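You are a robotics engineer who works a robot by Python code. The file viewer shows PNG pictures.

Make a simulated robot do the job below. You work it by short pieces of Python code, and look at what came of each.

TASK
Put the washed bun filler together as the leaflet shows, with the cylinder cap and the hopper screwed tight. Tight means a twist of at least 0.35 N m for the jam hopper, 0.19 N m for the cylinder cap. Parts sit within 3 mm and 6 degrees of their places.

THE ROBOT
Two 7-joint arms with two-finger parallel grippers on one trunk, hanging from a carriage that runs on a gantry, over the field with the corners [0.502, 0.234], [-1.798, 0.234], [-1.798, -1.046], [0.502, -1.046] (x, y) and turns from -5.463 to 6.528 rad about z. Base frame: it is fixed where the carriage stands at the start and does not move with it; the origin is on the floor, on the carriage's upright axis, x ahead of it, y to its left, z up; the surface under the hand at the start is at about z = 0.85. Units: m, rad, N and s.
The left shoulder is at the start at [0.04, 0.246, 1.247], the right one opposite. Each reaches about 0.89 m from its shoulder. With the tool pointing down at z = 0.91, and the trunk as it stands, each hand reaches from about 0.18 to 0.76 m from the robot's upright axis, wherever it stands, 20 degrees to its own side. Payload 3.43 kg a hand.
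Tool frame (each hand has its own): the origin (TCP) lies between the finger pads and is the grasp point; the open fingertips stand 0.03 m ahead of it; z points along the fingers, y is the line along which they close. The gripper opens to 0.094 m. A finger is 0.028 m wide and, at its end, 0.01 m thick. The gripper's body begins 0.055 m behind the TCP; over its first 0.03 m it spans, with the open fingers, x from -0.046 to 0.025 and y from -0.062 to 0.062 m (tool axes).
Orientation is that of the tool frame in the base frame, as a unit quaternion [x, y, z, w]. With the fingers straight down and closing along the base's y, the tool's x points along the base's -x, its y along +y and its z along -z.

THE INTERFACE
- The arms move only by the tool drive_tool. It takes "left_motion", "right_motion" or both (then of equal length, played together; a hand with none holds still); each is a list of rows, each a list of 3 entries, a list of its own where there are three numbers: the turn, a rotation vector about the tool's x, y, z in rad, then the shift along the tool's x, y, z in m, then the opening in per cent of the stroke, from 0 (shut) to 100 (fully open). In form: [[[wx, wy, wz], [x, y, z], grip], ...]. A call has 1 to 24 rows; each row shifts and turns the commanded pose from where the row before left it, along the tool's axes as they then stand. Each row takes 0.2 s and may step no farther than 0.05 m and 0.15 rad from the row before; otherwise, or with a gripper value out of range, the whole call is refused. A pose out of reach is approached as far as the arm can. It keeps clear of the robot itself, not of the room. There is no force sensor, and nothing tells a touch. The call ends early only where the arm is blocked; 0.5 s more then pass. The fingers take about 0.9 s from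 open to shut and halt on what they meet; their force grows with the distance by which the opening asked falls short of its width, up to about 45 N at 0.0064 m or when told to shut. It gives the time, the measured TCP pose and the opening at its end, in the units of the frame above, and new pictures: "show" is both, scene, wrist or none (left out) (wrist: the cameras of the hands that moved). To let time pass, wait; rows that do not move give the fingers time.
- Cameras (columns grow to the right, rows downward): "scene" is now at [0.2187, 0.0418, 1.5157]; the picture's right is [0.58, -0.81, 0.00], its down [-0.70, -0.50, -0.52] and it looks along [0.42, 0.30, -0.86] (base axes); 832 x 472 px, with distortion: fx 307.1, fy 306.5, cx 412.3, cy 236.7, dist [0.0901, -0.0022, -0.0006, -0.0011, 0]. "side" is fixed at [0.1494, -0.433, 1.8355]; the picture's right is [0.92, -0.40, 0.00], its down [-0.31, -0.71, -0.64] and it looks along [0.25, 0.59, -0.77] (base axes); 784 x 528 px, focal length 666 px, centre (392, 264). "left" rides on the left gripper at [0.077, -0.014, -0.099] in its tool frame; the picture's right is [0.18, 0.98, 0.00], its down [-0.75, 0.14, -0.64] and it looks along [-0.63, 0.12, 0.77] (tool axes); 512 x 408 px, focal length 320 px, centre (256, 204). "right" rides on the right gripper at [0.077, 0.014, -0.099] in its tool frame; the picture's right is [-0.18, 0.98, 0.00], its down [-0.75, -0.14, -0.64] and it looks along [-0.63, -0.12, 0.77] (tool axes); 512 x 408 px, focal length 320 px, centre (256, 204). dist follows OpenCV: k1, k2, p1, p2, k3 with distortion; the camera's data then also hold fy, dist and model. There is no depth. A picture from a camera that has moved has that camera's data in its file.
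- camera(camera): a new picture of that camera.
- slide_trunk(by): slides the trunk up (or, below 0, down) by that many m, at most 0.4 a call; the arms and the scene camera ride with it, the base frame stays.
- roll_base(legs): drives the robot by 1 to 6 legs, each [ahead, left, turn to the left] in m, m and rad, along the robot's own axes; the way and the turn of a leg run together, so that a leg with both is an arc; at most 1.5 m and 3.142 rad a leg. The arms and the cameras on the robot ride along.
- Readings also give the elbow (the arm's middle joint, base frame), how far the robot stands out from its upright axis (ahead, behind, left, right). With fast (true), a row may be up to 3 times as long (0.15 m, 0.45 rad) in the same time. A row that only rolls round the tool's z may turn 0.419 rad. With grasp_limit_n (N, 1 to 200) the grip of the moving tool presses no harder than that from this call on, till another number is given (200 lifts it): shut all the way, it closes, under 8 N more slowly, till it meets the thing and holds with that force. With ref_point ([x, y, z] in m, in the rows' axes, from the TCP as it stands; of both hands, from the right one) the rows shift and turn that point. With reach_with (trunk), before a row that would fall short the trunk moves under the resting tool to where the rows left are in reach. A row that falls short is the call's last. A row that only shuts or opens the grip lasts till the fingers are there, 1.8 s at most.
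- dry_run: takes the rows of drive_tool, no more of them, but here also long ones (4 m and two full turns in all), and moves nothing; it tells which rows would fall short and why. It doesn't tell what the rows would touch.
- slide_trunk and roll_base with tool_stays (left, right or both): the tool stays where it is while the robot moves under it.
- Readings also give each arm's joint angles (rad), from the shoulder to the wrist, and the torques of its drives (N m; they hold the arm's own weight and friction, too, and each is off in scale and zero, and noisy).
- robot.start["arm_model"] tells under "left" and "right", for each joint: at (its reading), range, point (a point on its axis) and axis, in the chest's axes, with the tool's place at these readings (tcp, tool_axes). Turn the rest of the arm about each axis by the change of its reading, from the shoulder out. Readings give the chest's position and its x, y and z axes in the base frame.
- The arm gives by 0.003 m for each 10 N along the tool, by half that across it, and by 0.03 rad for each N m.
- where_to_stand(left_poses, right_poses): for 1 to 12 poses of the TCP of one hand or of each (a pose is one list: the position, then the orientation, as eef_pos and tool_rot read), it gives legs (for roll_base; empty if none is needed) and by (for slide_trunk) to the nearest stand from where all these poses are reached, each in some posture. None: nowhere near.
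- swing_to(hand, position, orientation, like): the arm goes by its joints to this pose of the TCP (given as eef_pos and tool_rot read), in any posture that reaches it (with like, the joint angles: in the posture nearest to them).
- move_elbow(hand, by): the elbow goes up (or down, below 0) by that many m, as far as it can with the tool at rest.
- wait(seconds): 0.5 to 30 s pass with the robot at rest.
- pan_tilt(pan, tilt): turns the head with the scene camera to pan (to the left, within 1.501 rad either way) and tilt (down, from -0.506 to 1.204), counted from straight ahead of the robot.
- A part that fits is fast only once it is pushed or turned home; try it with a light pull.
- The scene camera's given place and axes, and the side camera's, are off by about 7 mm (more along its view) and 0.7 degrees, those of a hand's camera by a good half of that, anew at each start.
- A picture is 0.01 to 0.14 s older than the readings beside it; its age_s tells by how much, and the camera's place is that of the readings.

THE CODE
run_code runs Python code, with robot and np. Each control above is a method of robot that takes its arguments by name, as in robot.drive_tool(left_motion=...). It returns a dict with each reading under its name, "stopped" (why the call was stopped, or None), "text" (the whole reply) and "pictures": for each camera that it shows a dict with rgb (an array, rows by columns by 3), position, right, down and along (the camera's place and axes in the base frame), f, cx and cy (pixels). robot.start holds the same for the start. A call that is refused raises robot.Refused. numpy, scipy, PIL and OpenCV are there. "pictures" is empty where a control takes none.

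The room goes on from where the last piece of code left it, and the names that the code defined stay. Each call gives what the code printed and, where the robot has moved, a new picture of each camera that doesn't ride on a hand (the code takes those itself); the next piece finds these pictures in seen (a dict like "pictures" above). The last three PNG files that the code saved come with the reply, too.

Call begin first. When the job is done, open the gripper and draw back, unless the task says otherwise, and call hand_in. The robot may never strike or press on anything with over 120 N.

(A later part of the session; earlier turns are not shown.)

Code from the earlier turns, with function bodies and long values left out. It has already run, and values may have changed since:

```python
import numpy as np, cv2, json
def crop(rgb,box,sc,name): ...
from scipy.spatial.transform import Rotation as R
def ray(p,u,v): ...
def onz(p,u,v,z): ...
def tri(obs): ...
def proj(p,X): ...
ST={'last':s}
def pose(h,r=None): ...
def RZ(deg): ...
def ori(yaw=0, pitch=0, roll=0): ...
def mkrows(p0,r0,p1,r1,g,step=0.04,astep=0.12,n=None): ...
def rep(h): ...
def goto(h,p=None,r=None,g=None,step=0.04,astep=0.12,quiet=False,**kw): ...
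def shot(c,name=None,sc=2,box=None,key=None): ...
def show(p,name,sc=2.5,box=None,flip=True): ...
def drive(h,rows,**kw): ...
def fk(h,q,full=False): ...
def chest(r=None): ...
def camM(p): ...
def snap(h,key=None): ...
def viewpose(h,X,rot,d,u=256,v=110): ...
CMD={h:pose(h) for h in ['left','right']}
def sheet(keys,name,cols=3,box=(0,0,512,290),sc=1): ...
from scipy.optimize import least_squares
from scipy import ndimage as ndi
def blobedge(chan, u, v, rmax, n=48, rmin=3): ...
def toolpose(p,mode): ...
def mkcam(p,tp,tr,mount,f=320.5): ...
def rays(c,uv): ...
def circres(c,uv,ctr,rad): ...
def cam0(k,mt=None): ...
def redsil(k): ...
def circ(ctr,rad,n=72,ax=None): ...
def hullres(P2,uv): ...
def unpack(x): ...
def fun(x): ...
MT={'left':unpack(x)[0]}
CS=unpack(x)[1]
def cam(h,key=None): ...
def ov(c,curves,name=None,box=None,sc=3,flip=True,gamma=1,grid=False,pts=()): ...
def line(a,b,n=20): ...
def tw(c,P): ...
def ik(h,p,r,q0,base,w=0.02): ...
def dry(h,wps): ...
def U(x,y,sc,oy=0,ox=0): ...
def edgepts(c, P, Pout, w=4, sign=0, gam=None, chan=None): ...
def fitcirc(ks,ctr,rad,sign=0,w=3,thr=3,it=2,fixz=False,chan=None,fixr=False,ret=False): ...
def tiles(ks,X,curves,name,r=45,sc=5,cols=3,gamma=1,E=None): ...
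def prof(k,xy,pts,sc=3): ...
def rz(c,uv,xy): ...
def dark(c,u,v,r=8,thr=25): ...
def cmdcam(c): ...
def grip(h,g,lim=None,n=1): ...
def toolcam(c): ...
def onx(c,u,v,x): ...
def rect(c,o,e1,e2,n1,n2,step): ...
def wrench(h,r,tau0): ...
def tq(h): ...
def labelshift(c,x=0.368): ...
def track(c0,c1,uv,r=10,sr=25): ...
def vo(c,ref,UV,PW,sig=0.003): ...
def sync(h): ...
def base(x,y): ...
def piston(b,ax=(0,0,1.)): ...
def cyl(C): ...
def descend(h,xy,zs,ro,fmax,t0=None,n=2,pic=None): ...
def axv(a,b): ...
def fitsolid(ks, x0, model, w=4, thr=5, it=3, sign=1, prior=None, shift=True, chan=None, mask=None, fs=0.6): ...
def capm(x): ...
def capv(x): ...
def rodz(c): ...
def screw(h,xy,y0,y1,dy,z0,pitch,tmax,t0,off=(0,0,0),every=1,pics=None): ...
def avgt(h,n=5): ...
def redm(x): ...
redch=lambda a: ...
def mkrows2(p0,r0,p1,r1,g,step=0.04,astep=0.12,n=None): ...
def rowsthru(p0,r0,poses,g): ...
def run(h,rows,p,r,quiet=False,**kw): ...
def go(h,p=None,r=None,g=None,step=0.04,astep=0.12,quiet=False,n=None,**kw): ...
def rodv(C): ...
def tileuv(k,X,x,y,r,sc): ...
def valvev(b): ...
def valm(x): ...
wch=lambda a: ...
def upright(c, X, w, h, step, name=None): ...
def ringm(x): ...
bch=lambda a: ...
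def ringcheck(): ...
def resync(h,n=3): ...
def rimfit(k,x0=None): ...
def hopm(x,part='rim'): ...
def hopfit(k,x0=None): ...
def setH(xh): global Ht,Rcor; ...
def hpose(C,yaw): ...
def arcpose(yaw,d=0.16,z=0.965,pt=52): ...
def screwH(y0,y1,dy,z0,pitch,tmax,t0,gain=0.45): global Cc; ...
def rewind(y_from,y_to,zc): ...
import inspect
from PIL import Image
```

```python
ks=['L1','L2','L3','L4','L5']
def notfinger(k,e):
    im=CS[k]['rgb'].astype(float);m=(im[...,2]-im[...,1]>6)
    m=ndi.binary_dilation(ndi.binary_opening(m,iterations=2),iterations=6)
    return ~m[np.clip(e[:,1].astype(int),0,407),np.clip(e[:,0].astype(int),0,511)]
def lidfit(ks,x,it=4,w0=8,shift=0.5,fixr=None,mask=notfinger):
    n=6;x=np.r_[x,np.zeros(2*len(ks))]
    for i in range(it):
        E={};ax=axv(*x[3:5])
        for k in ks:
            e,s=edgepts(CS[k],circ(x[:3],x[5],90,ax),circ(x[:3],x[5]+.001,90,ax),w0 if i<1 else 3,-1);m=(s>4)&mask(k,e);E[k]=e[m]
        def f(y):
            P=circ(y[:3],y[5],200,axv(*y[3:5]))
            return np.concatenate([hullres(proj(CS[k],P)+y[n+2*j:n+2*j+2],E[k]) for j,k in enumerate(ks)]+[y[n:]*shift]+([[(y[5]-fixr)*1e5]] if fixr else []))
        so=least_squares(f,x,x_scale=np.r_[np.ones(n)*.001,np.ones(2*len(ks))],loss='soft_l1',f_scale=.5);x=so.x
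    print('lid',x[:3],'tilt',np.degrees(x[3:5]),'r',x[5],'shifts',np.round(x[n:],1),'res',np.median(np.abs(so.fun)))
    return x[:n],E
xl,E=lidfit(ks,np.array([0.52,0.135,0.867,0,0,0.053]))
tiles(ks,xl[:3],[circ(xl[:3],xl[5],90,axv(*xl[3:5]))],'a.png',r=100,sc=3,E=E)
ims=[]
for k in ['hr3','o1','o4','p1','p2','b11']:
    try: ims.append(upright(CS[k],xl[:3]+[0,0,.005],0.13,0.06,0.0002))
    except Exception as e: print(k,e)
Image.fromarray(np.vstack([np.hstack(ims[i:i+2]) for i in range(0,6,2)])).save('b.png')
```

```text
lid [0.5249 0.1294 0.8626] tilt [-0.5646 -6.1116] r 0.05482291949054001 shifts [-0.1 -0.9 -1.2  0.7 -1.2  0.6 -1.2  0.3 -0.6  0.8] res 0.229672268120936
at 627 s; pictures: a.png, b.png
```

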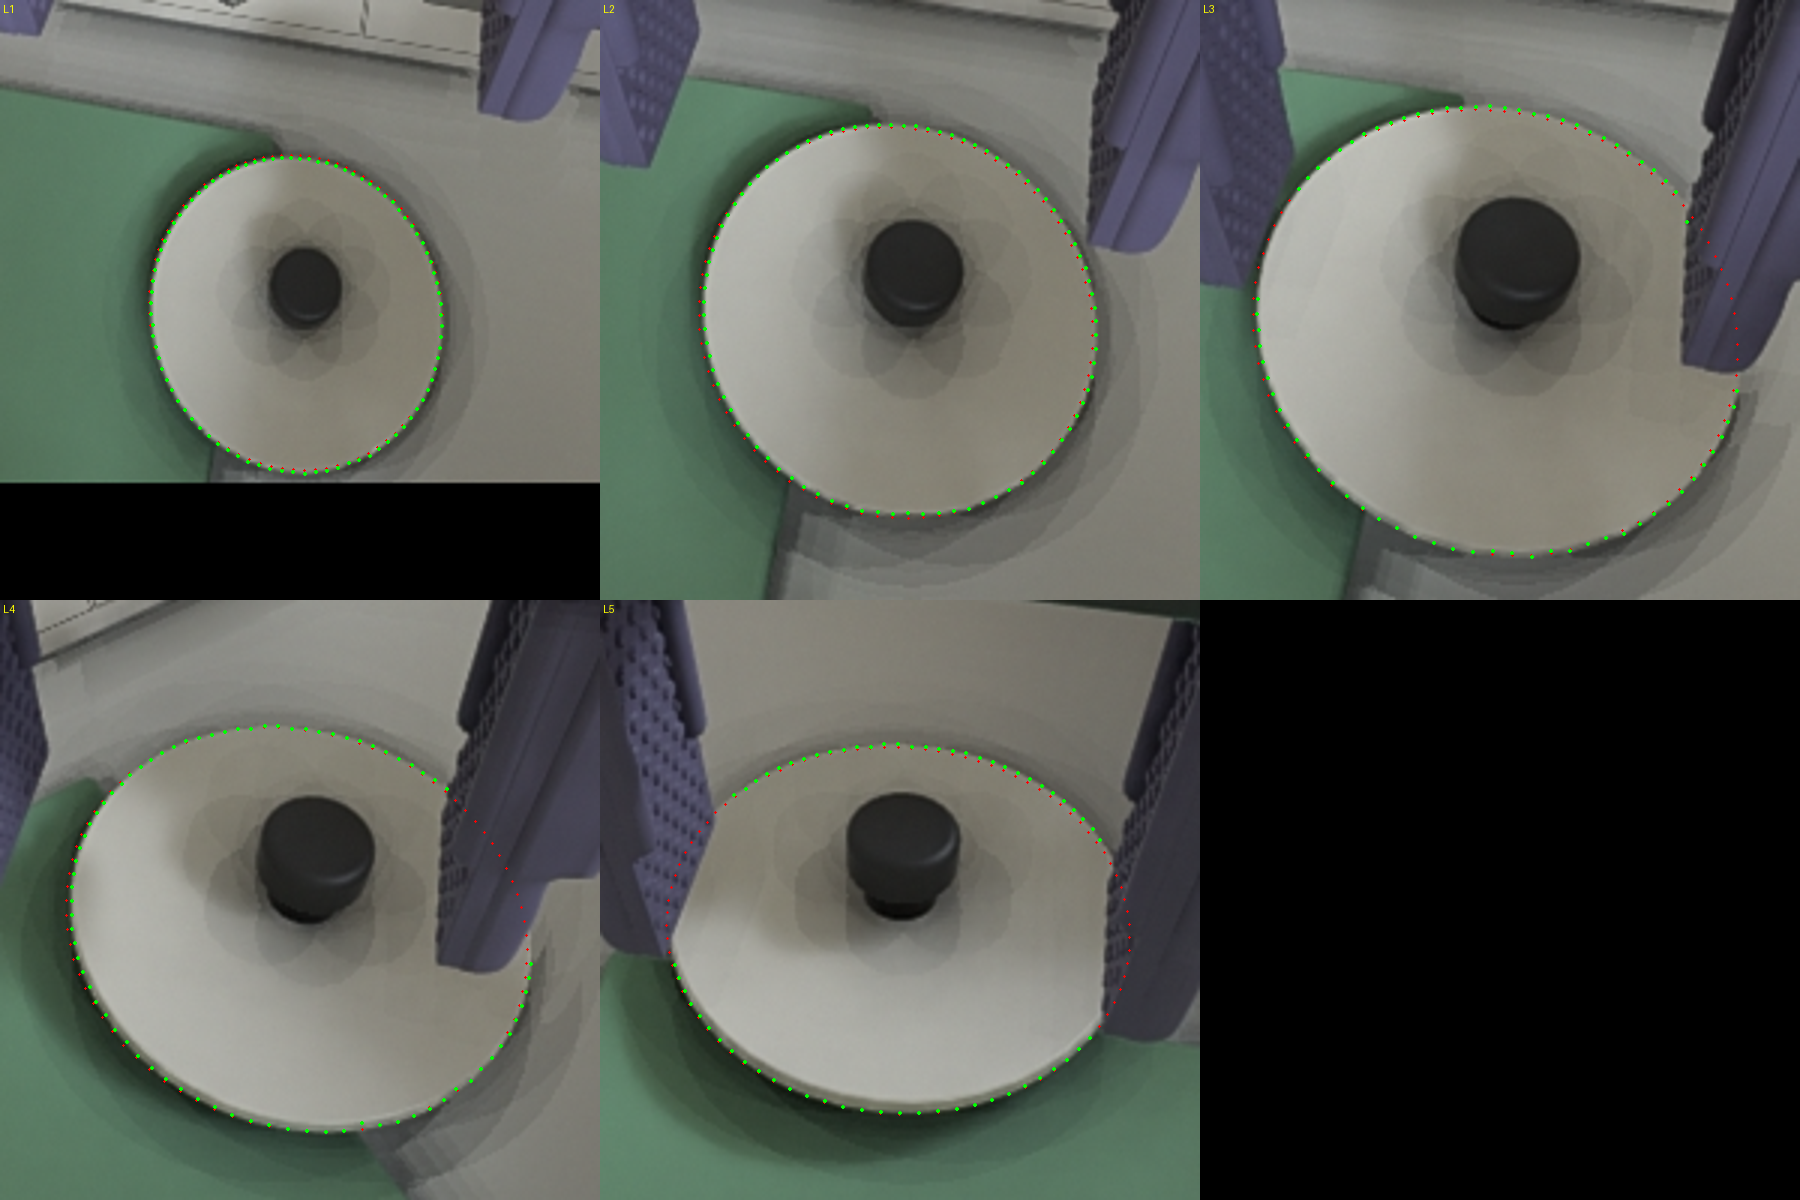

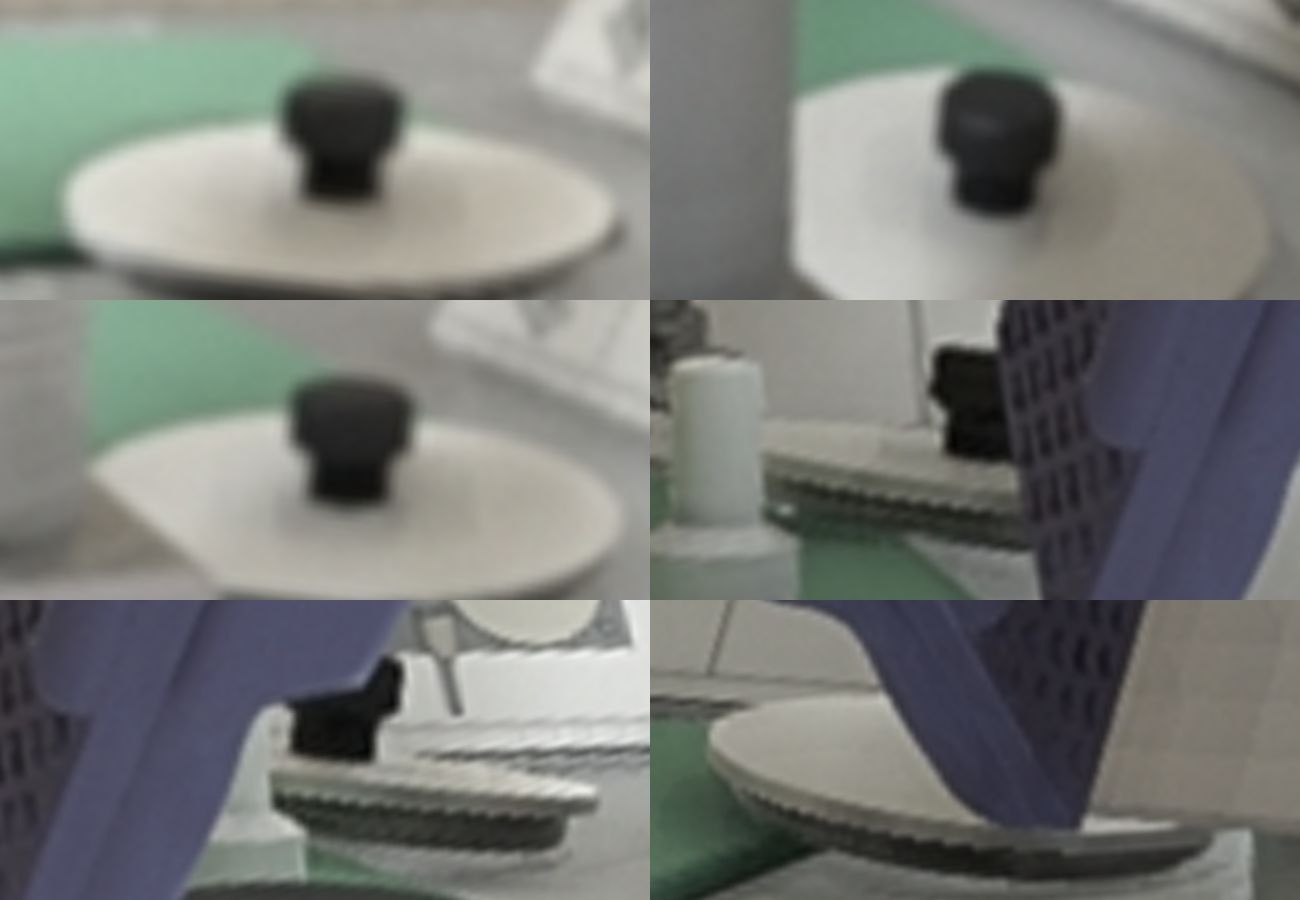

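```python
def discm(y,t=0.003):
    ax=axv(*y[3:5]);return np.vstack([circ(y[:3],y[5],120,ax),circ(y[:3]-ax*t,y[5],120,ax)])
xd,E=fitsolid(ks,xl+[0,0,.001,0,0,0],discm,w=3,thr=4,sign=-1,mask=notfinger)
print(np.degrees(xd[3:5]))
axl=axv(*xd[3:5])
def knobm(y):
    # y: x,y,z of head top, r
    c=y[:3];b=c-axl*0.012
    return np.vstack([circ(c,y[3]-.0015,60,axl),circ(c-axl*.0015,y[3],60,axl),circ(b+axl*.0015,y[3],60,axl),circ(b,y[3]-.0015,60,axl),circ(c-axl*y[4],0.008,40,axl)])
xk,E2=fitsolid(ks,np.r_[xd[:3]+axl*0.022,0.012,0.022],knobm,w=4,thr=4,sign=1)
print('knob top rel',xk[:3]-xd[:3],'along',np.dot(xk[:3]-xd[:3],axl),'off',xk[:3]-xd[:3]-axl*np.dot(xk[:3]-xd[:3],axl))
tiles(ks,xk[:3],[knobm(xk)],'a.png',r=40,sc=6,E=E2,gamma=1)
```

```text
solid [ 0.5245  0.1288  0.8649 -0.0004 -0.1167  0.0543] shifts [ 0.2 -0.9 -0.7  0.5 -0.7  0.1 -0.4 -0.5  0.1 -0.5] med res 0.14
[-0.0223 -6.6863]
solid [0.5244 0.1258 0.8866 0.0128 0.0231] shifts [ 0.6 -0.8 -0.4  0.6 -0.3  0.3  0.1 -0.3  0.5 -0.2] med res 0.11
knob top rel [-0.0002 -0.003   0.0217] along 0.02188062499383738 off [-0.0002 -0.0005 -0.0001]
at 627 s; pictures: a.png
```

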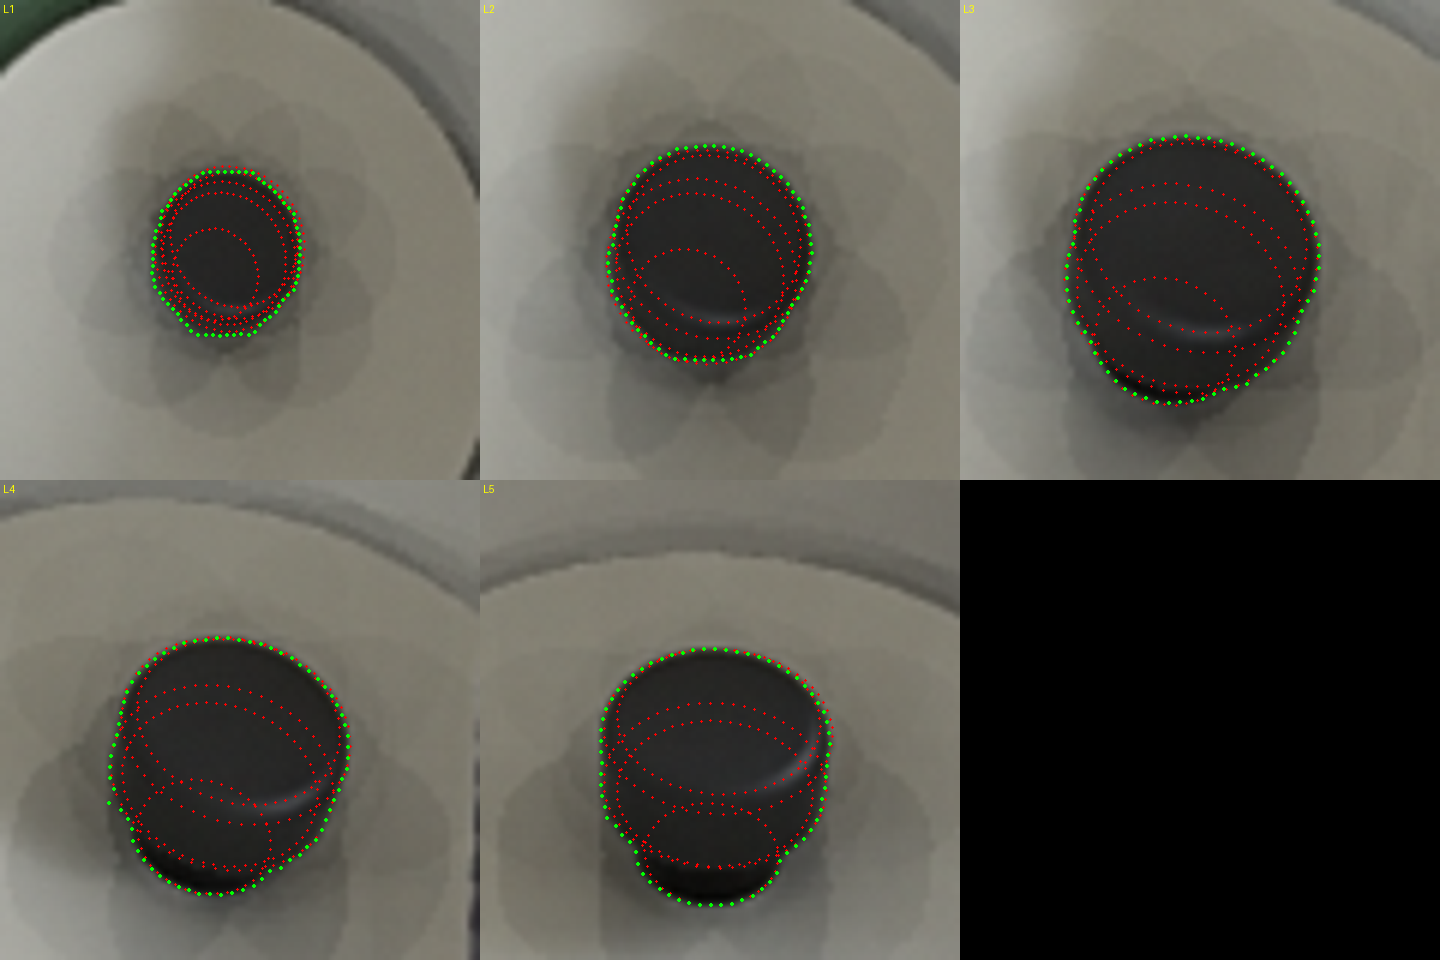

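```python
roL=R.from_rotvec([np.radians(6.6),0,0])*ori(0,0)
go('left',[0.51,0.15,0.975],ori(-45,0),quiet=True)
go('left',xd[:3]+axl*0.10,roL,g=50)
go('left',xd[:3]+axl*0.075,roL,step=0.013)
resync('left',2)
go('left',xd[:3]+axl*0.06,roL,step=0.008);c=cam('left','L6')
def lidinhand(k,x0,mask=notfinger,r=0.0543):
    c=CS[k+'t']=mkcam(CS[k],np.array([0,0,1.0]),ori(),MT['left'])
    x,E=fitsolid([k+'t'],x0,lambda y:discm(np.r_[y,r]),w=4,thr=4,sign=-1,mask=mask,shift=False)
    print('tilt',np.degrees(x[3:5]));return x,E
xh,E=lidinhand('L6',np.array([0,0,0.94,0,0]))
tiles(['L6t'],xh[:3],[discm(np.r_[xh,.0543])],'a.png',r=130,sc=4,cols=1,E=E)
```

```text
left cmd [0.5245 0.1172 0.9642] err mm [-1.6 -3.6  1.4] deg [-0.17 -0.13  0.22] w 0.047 q [-1.06  2.41  0.56  1.44 -1.04  0.36  2.2 ]
left cmd [0.5245 0.1201 0.9394] err mm [-1.5 -2.6  0.2] deg [-0.06 -0.01  0.12] w 0.047 q [-1.11  2.41  0.56  1.42 -1.    0.34  2.2 ]
resync [-1.5 -3.1  0.8] [-0.12 -0.04  0.15]
left cmd [0.5245 0.1218 0.9244] err mm [ 1.3 -0.6  0.6] deg [-0.06 -0.11 -0.01] w 0.047 q [-1.15  2.42  0.56  1.39 -0.97  0.34  2.2 ]
solid [-0.0023  0.0004  0.9398 -0.0043 -0.0054] shifts [-0. -0.] med res 0.09
tilt [-0.2472 -0.3118]
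at 632 s; pictures: scene, side, a.png
```

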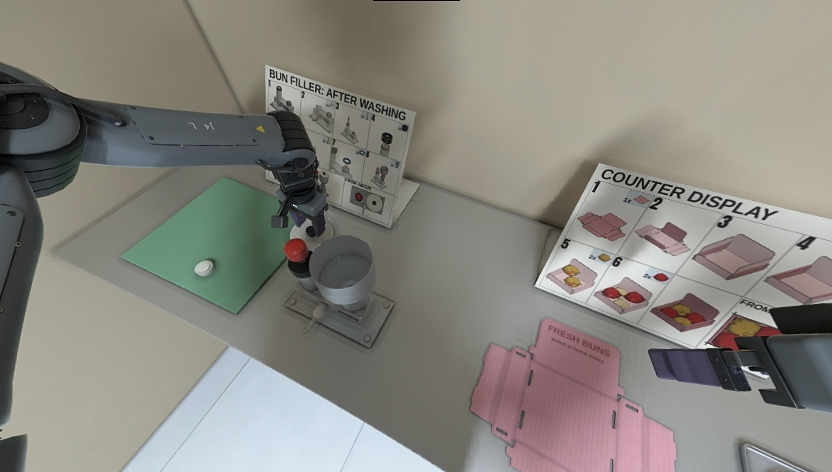

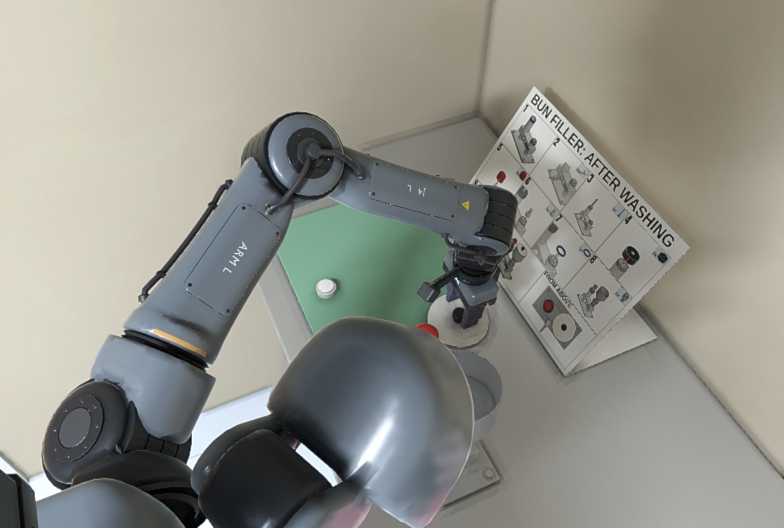

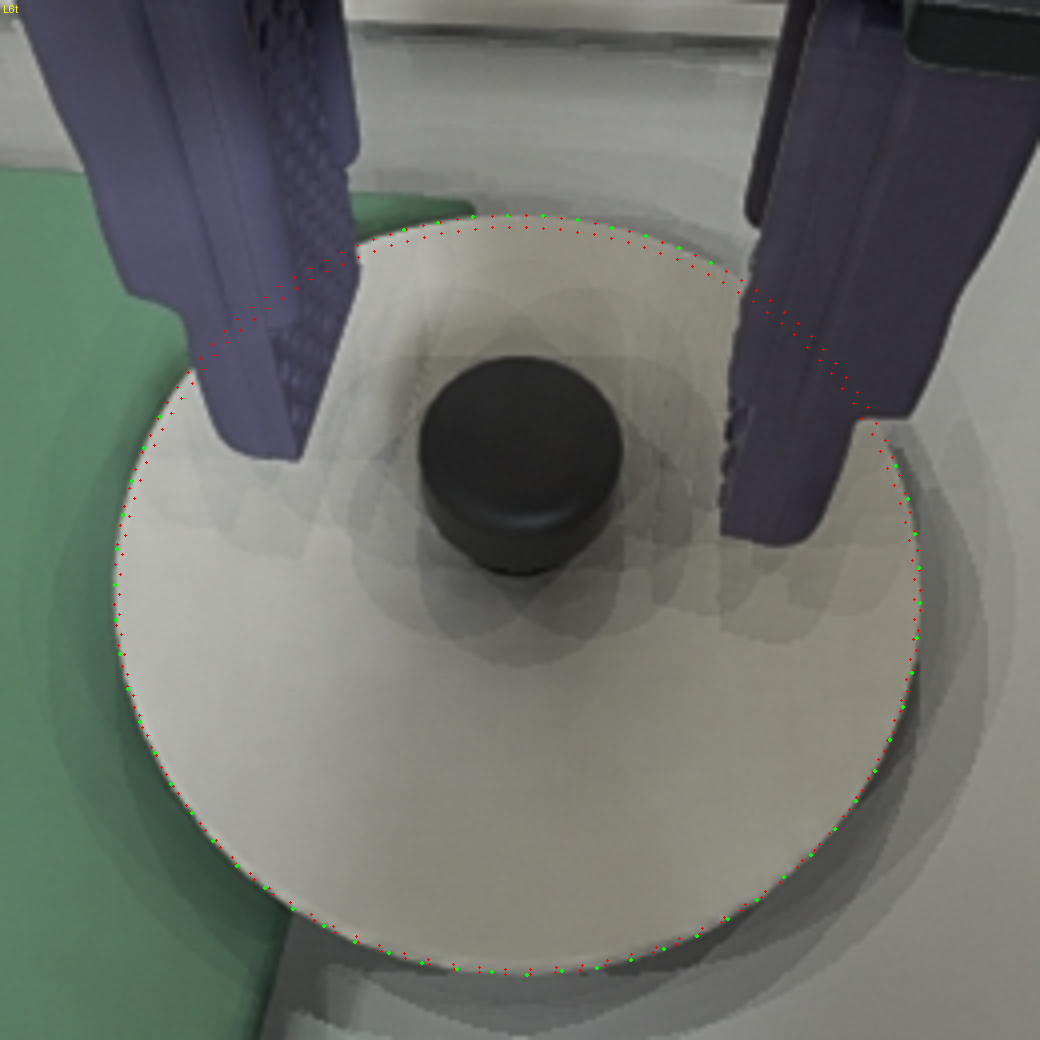

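```python
t0=tq('left')
Pg=CMD['left'][0]+[-0.002,0.0003,0]-axl*0.027
go('left',Pg,roL,step=0.007);cam('left','L7')
xh,E=lidinhand('L7',np.array([0,0,0.967,0,0]))
print(wrench('left',ST['last'],t0))
if abs(xh[0])<0.002 and abs(xh[1])<0.002 and 0.965<xh[2]<0.9695:
    grip('left',0,25,4);cam('left','L8');xh,E=lidinhand('L8',xh)
    tiles(['L8t'],xh[:3],[discm(np.r_[xh,.0543])],'a.png',r=140,sc=4,cols=1,E=E)
```

```text
left cmd [0.5225 0.1252 0.8976] err mm [ 1.5 -0.   1. ] deg [-0.06 -0.12  0.11] w 0.047 q [-1.16  2.48  0.43  1.39 -0.82  0.37  2.28]
solid [-0.0002 -0.0001  0.9672 -0.0042 -0.001 ] shifts [0. 0.] med res 0.12
tilt [-0.2403 -0.0569]
(array([-0.5215,  1.0036,  0.5251, -0.1389, -0.0199, -0.0459]), array([ 0.77,  0.27, -1.06, -0.09, -0.14,  0.01, -0.04]))
grip left 0.0244 tq [21.4, 5.5, 4.98, -5.12, -0.13, -0.13, -0.1]
solid [-0.     -0.      0.9672  0.0003 -0.006 ] shifts [0. 0.] med res 0.1
tilt [ 0.0198 -0.3435]
at 635 s; pictures: scene, side, a.png
```

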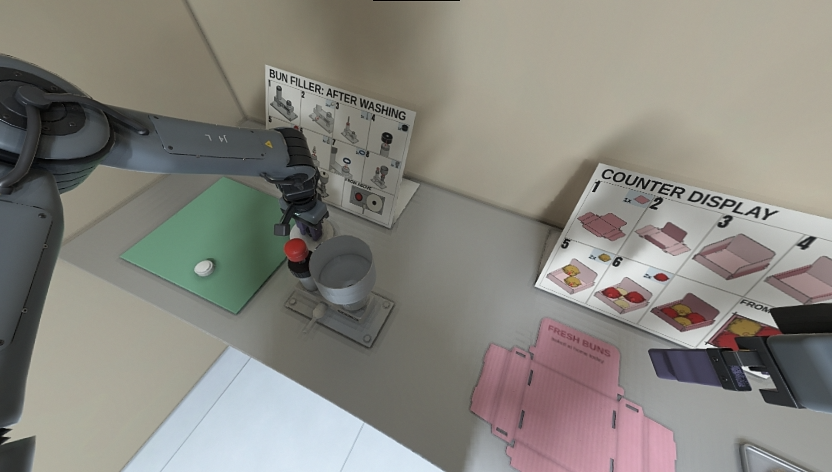

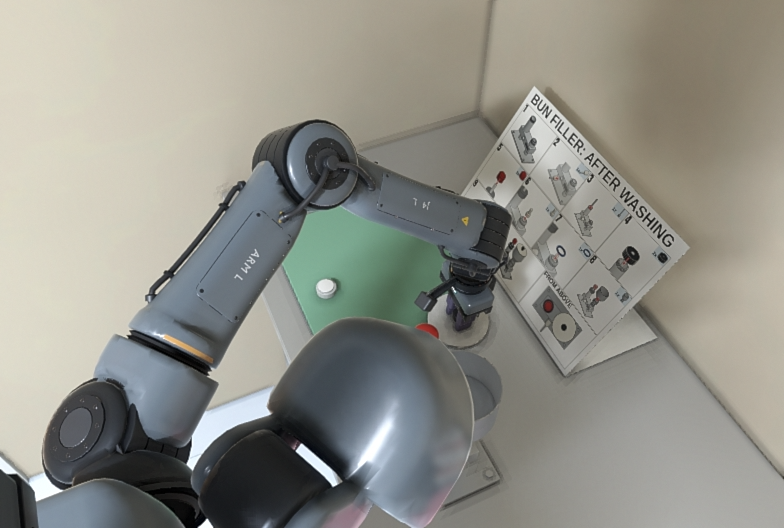

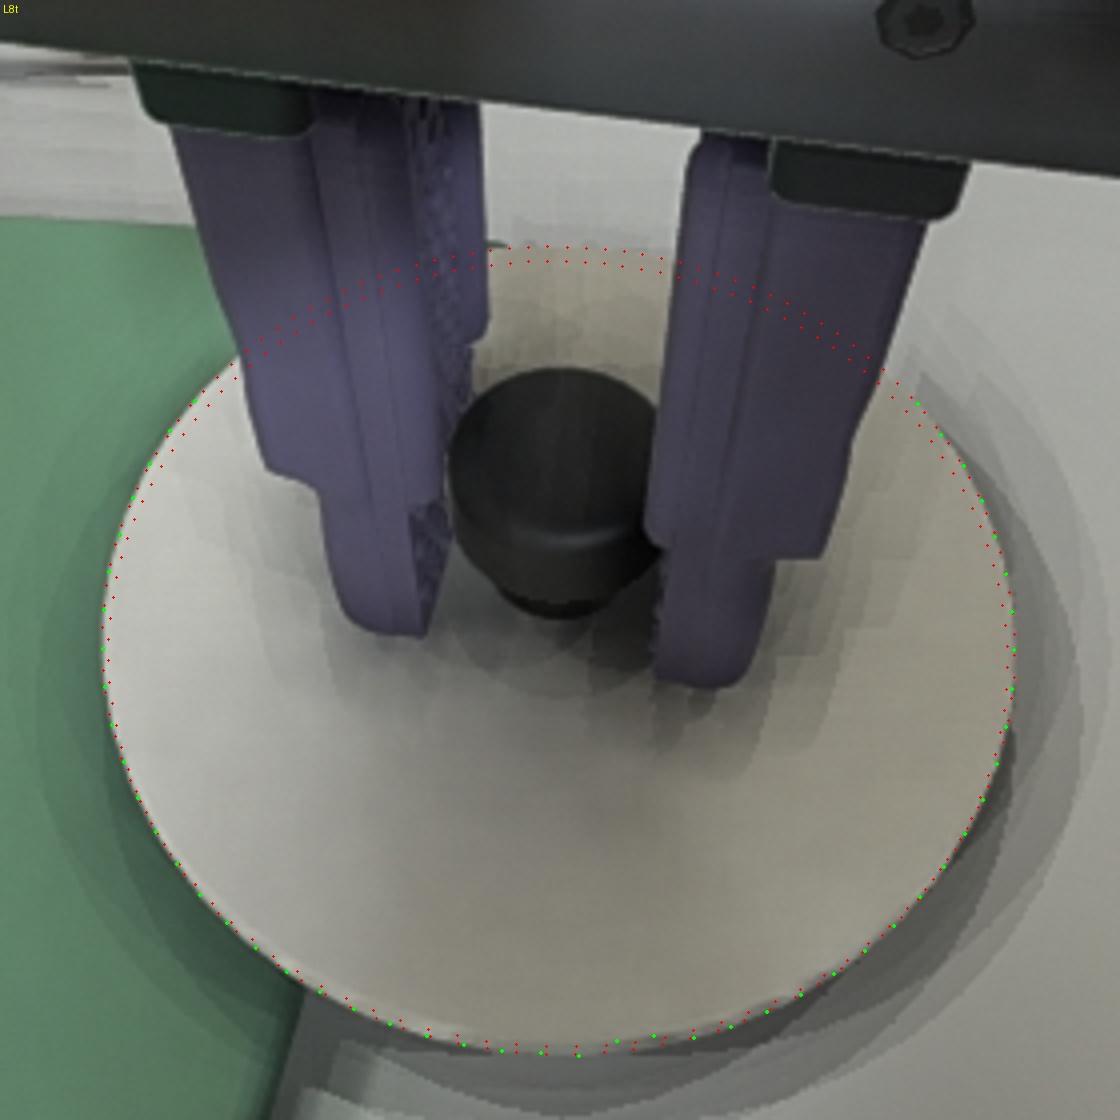

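```python
go('left',CMD['left'][0]+[0,0,0.03],step=0.008)
go('left',[0.515,0.13,1.00],ori(0,0),step=0.02)
go('left',[0.50,0.125,1.19],ori(0,0),step=0.03)
cam('left','L9');xh,E=lidinhand('L9',xh)
Image.fromarray(CS['L9']['rgb']).resize((1024,816)).save('a.png')
```

```text
left cmd [0.5225 0.1252 0.9276] err mm [1.3 1.3 0. ] deg [-0.06 -0.12  0.11] w 0.0244 q [-1.09  2.47  0.42  1.42 -0.86  0.39  2.26]
left cmd [0.515 0.13  1.   ] err mm [-0.4 -1.4 -1.5] deg [ 0.23 -0.34  0.  ] w 0.0244 q [-0.91  2.4   0.4   1.46 -0.94  0.53  2.18]
left cmd [0.5   0.125 1.19 ] err mm [ 1.4 -1.7 -2.4] deg [0. 0. 0.] w 0.0244 q [-0.58  2.52  0.36  1.38 -1.27  0.82  1.98]
solid [-0.0001 -0.0001  0.9669  0.0035  0.001 ] shifts [-0.  0.] med res 0.11
tilt [0.2028 0.0562]
at 640 s; pictures: scene, side, a.png
```

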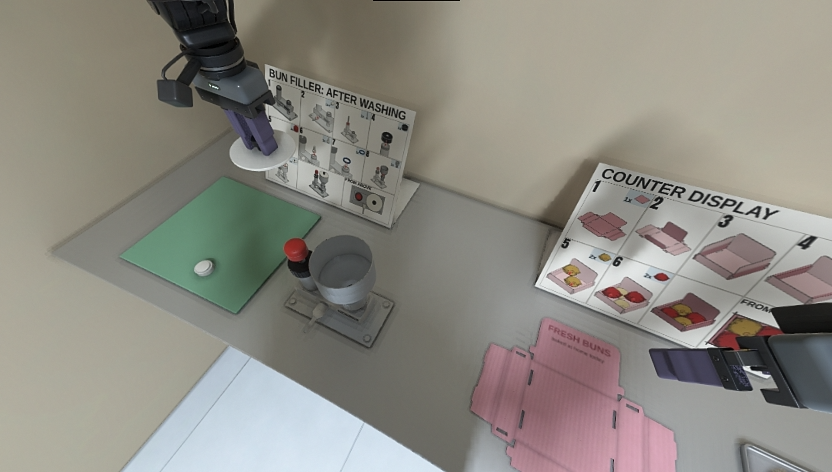

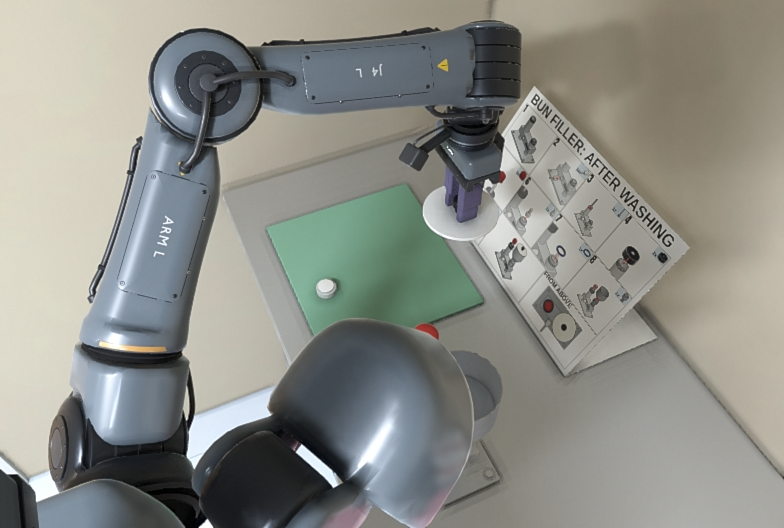

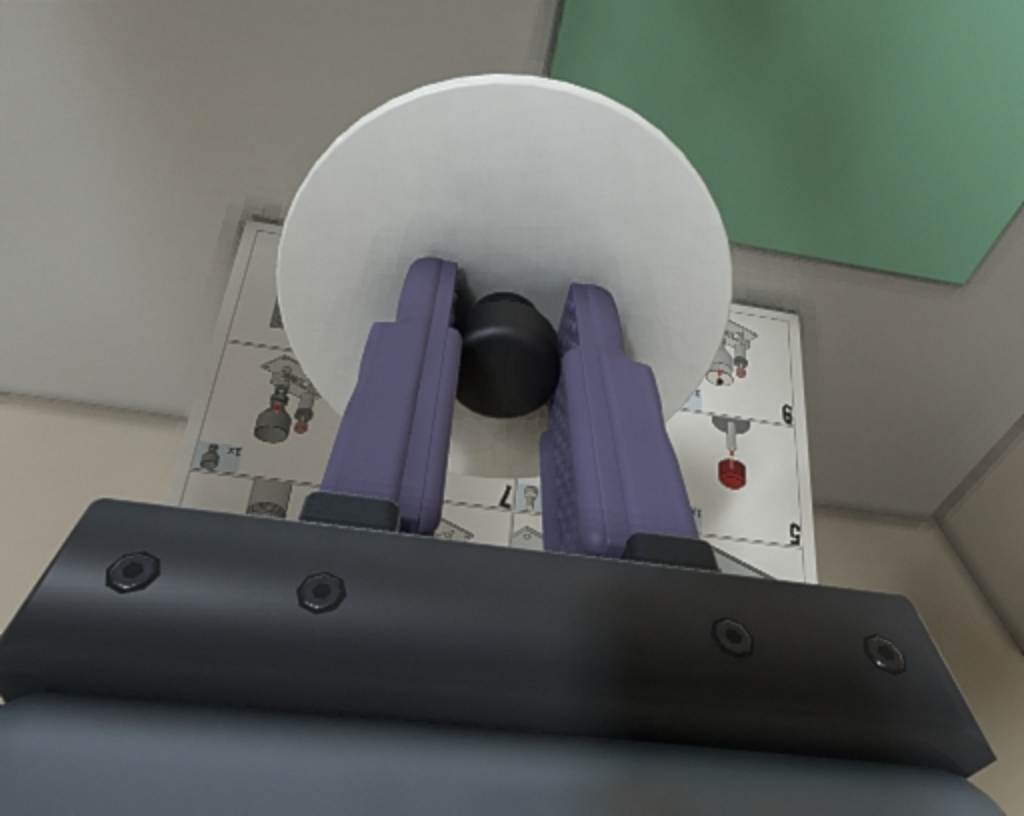

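```python
base(-0.12,-0.50)
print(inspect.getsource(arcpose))
go('left',[0.445,-0.091,1.20],ori(0,0),step=0.02);cam('left','L10')
go('left',[0.42,-0.091,1.19],ori(0,0),step=0.02);cam('left','L11')
print(dry('right',[([0.37,-0.45,1.14],ori(85,50)),arcpose(90,0.22,1.10,53)]))
Image.fromarray(np.hstack([CS[k]['rgb'] for k in ('L10','L11')])).resize((1536,612)).save('a.png')
```

```text
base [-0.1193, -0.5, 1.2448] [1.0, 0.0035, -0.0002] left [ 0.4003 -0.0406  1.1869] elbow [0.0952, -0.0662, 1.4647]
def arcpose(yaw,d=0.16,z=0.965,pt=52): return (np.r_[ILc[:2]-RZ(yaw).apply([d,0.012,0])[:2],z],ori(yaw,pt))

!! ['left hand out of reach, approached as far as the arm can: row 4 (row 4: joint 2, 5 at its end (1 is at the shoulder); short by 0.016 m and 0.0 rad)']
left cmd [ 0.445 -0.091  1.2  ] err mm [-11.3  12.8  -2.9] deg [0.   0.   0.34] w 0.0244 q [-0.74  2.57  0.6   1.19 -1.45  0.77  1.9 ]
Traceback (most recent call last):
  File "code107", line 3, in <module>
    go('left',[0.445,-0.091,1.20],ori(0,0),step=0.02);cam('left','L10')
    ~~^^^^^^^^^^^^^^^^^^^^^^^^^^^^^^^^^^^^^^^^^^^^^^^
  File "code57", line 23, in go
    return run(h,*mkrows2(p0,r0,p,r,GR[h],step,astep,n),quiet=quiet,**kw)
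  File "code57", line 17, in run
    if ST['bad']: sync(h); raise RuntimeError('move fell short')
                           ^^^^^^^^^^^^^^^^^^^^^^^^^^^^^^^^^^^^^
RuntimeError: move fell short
at 643 s; pictures: scene, side
```

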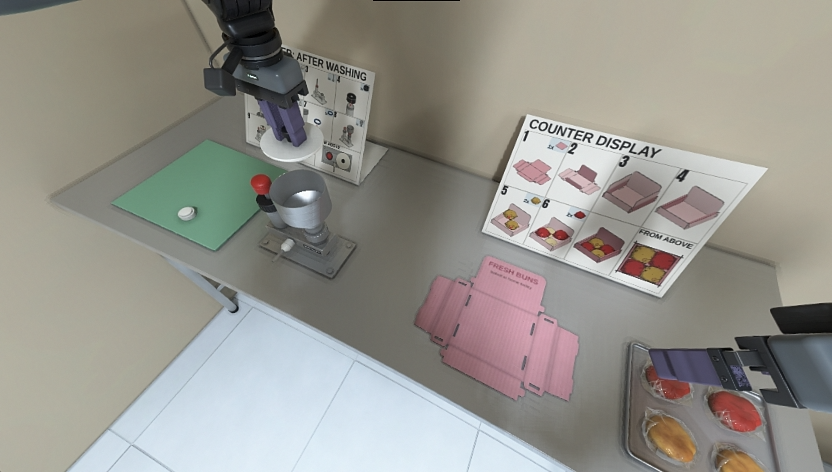

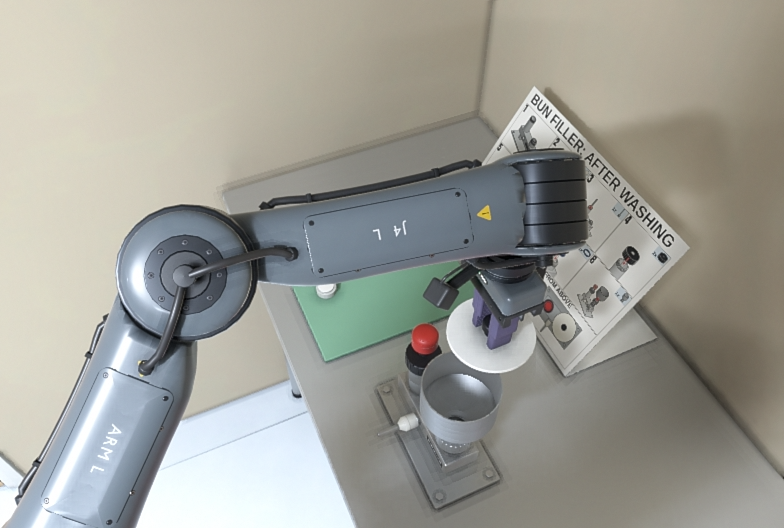

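```python
cam('left','L10')
go('left',[0.405,-0.07,1.175],ori(0,0),step=0.015);cam('left','L11')
print(dry('left',[([0.3965,-0.091,1.155],ori(0,0)),([0.3965,-0.091,1.11],ori(0,0))]))
print(dry('right',[([0.37,-0.45,1.14],ori(85,50)),arcpose(90,0.22,1.10,53)]))
Image.fromarray(np.hstack([CS[k]['rgb'] for k in ('L10','L11')])).resize((1536,612)).save('a.png')
```

```text
left cmd [ 0.405 -0.07   1.175] err mm [ 1.2  0.3 -1. ] deg [-0.   -0.    0.34] w 0.0244 q [-0.67  2.46  0.56  1.4  -1.38  0.7   2.01]
every row is in reach
every row is in reach
at 644 s; pictures: scene, side, a.png
```

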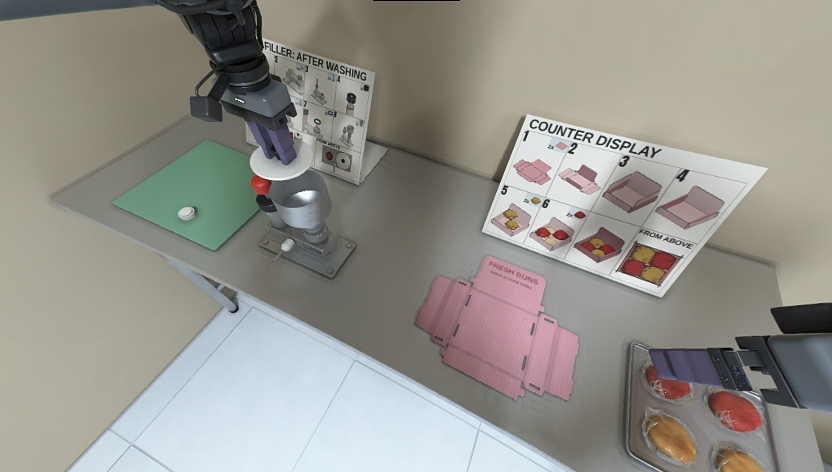

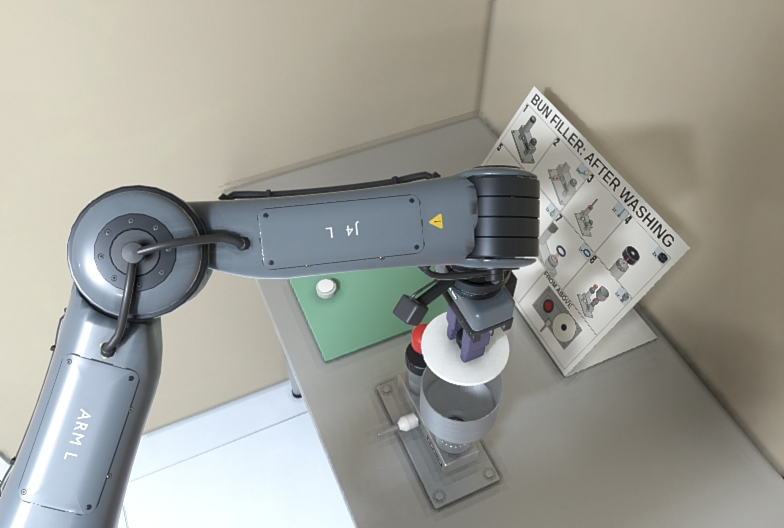

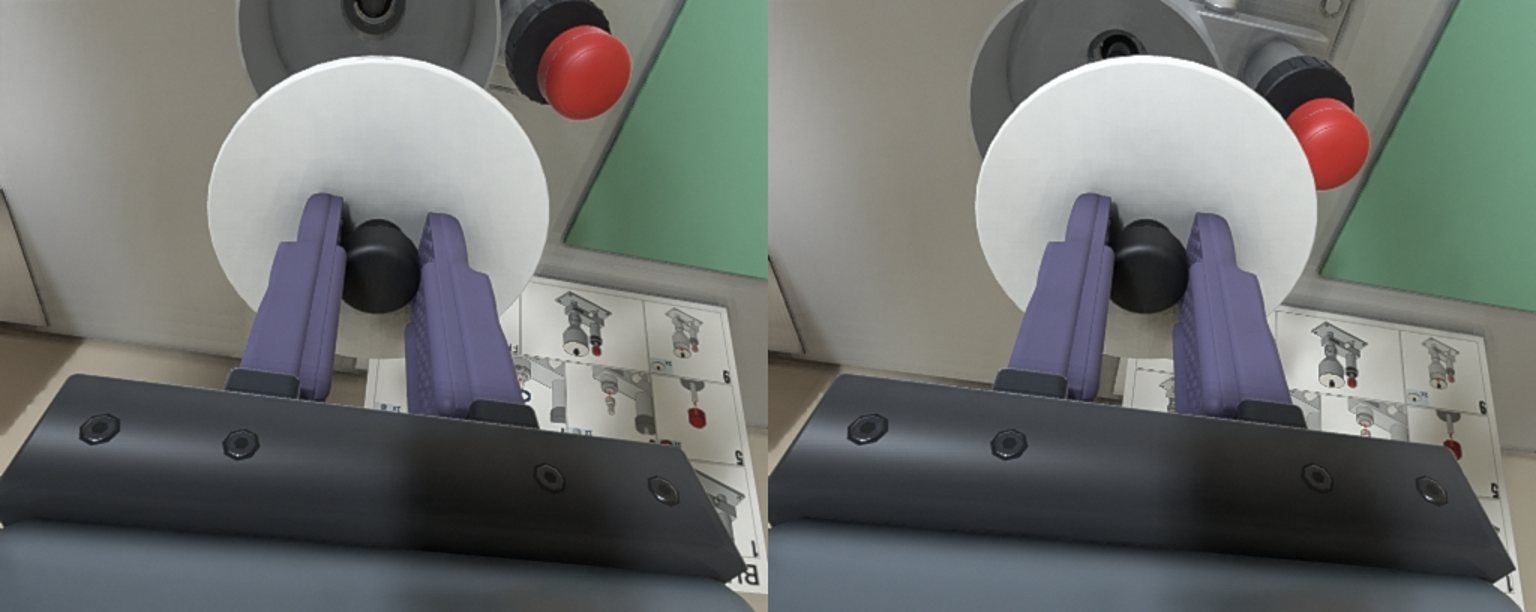

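```python
xr=fitcirc(['L0','hl3'],[0.3965,-0.0911,1.084],0.0502,sign=1,w=4,thr=5,it=3,fixr=True)
go('left',[0.3965,-0.0911,1.155],ori(0,0),step=0.012)
go('right',[0.37,-0.45,1.14],ori(85,50));go('right',*arcpose(90,0.22,1.105,53))
cam('right','R1');cam('left','L12')
XL=np.array([0.3965,-0.0911,1.09])
upright(CS['R1'],XL,0.14,0.08,0.0001,'a.png')
Image.fromarray(np.hstack([CS[k]['rgb'] for k in ('R1','L12')])).resize((1536,612)).save('b.png')
```

```text
circle [ 0.3945 -0.0915  1.087   0.0502] rms 1.44 87
left cmd [ 0.3965 -0.0911  1.155 ] err mm [ 0.7 -0.3  0.2] deg [ 0.11 -0.46 -0.12] w 0.0244 q [-0.64  2.44  0.56  1.53 -1.29  0.66  2.14]
right cmd [ 0.37   -0.45    1.1401] err mm [-1.4  1.6  0.2] deg [0.08 0.08 0.21] w 0.0937 q [ 2.02  0.55 -1.96  1.88 -0.39  0.35  1.7 ]
right cmd [ 0.4085 -0.3111  1.1051] err mm [-2.7  0.5 -0.2] deg [ 0.17 -0.04  0.26] w 0.0937 q [ 1.84  0.16 -1.93  1.45 -0.3   0.4   1.66]
at 649 s; pictures: scene, side, a.png, b.png
```

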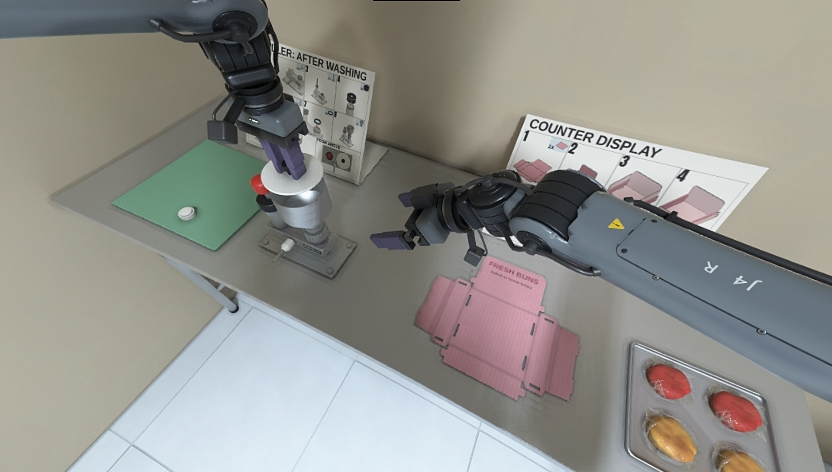

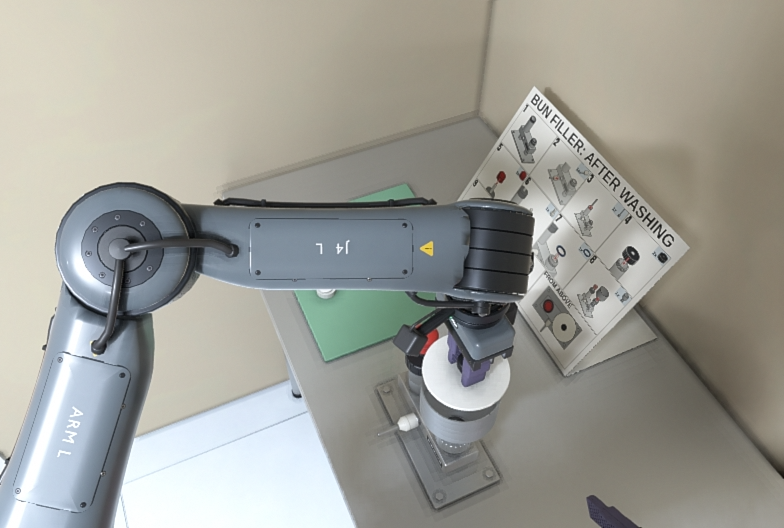

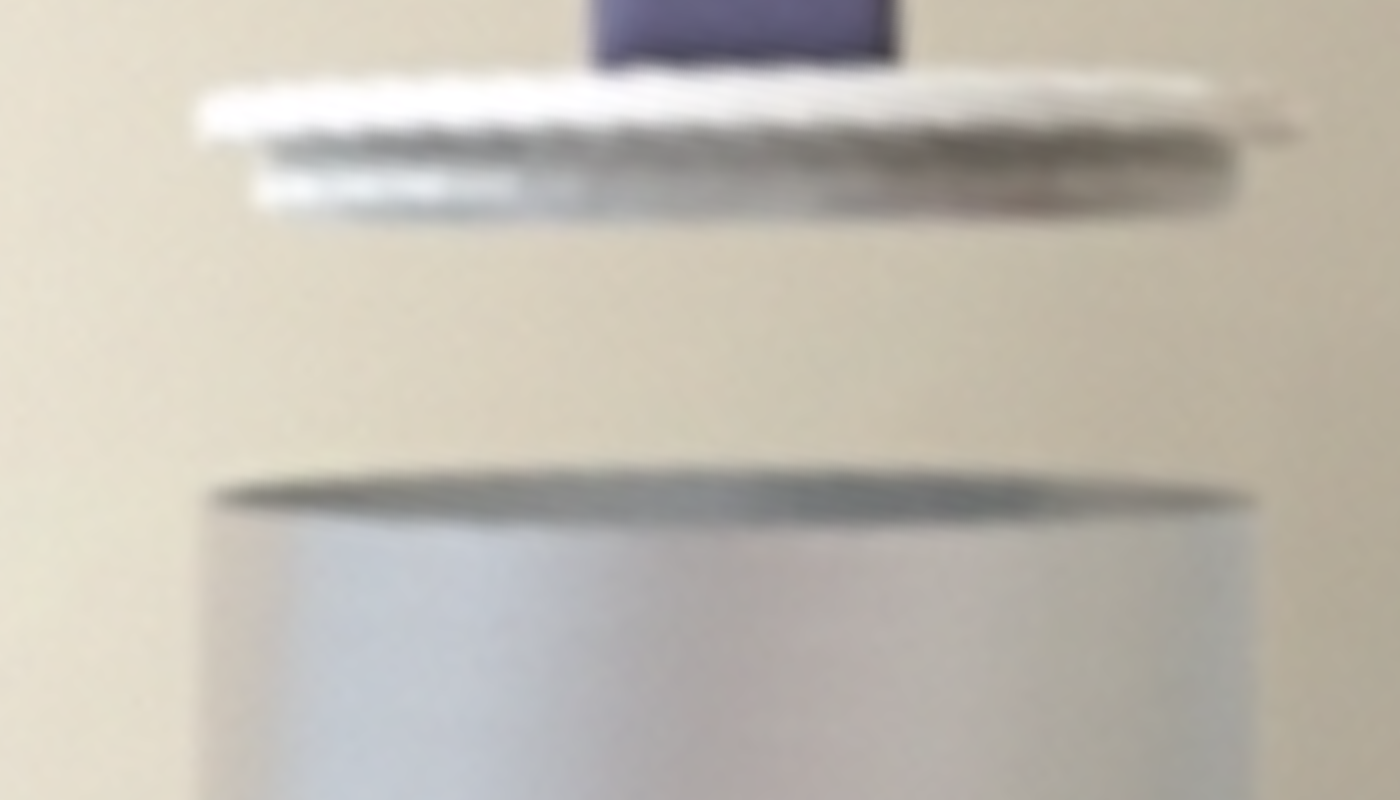

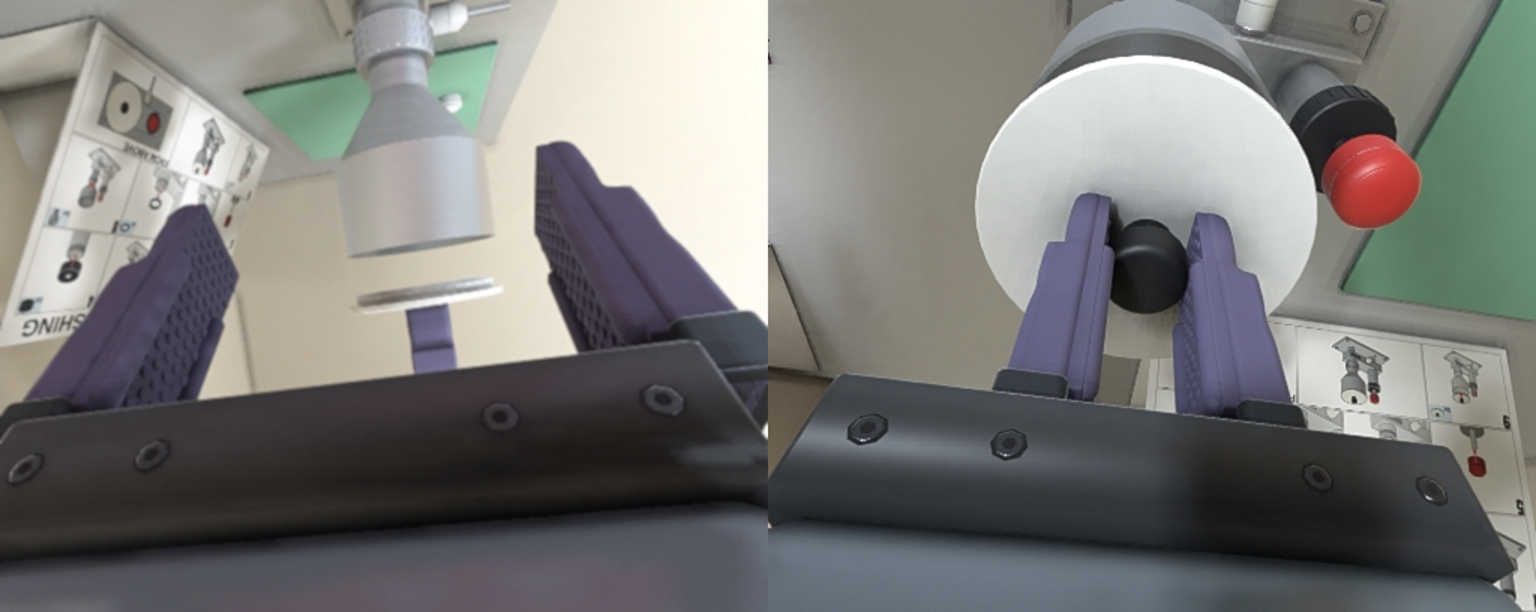

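```python
go('left',[0.395,-0.0911,1.132],ori(0,0),step=0.006)
cam('right','R2');cam('left','L13')
print(dry('right',[arcpose(60,0.22,1.10,53),arcpose(40,0.22,1.10,53)]))
go('right',*arcpose(65,0.23,1.10,53),quiet=True);go('right',*arcpose(42,0.23,1.10,53));cam('right','R3')
Image.fromarray(np.vstack([upright(CS[k],[0.3965,-0.0911,1.085],0.14,0.05,0.0001) for k in ('R2','R3')])).save('a.png')
ov(CS['L13'],[circ([0.395,-0.0911,1.085],.052),circ([0.395,-0.0911,1.0265],.052)],'b.png',(110,0,400,220),4)
```

```text
left cmd [ 0.395  -0.0911  1.132 ] err mm [ 0.3 -0.1 -1.3] deg [ 0.11 -0.35 -0.12] w 0.0244 q [-0.67  2.41  0.56  1.57 -1.25  0.62  2.17]
every row is in reach
right cmd [ 0.2336 -0.2539  1.1   ] err mm [-2.2  0.1  0.5] deg [0.08 0.06 0.11] w 0.0937 q [ 1.93 -0.26 -1.65  1.89 -1.17 -0.64  2.99]
at 653 s; pictures: scene, side, a.png, b.png
```

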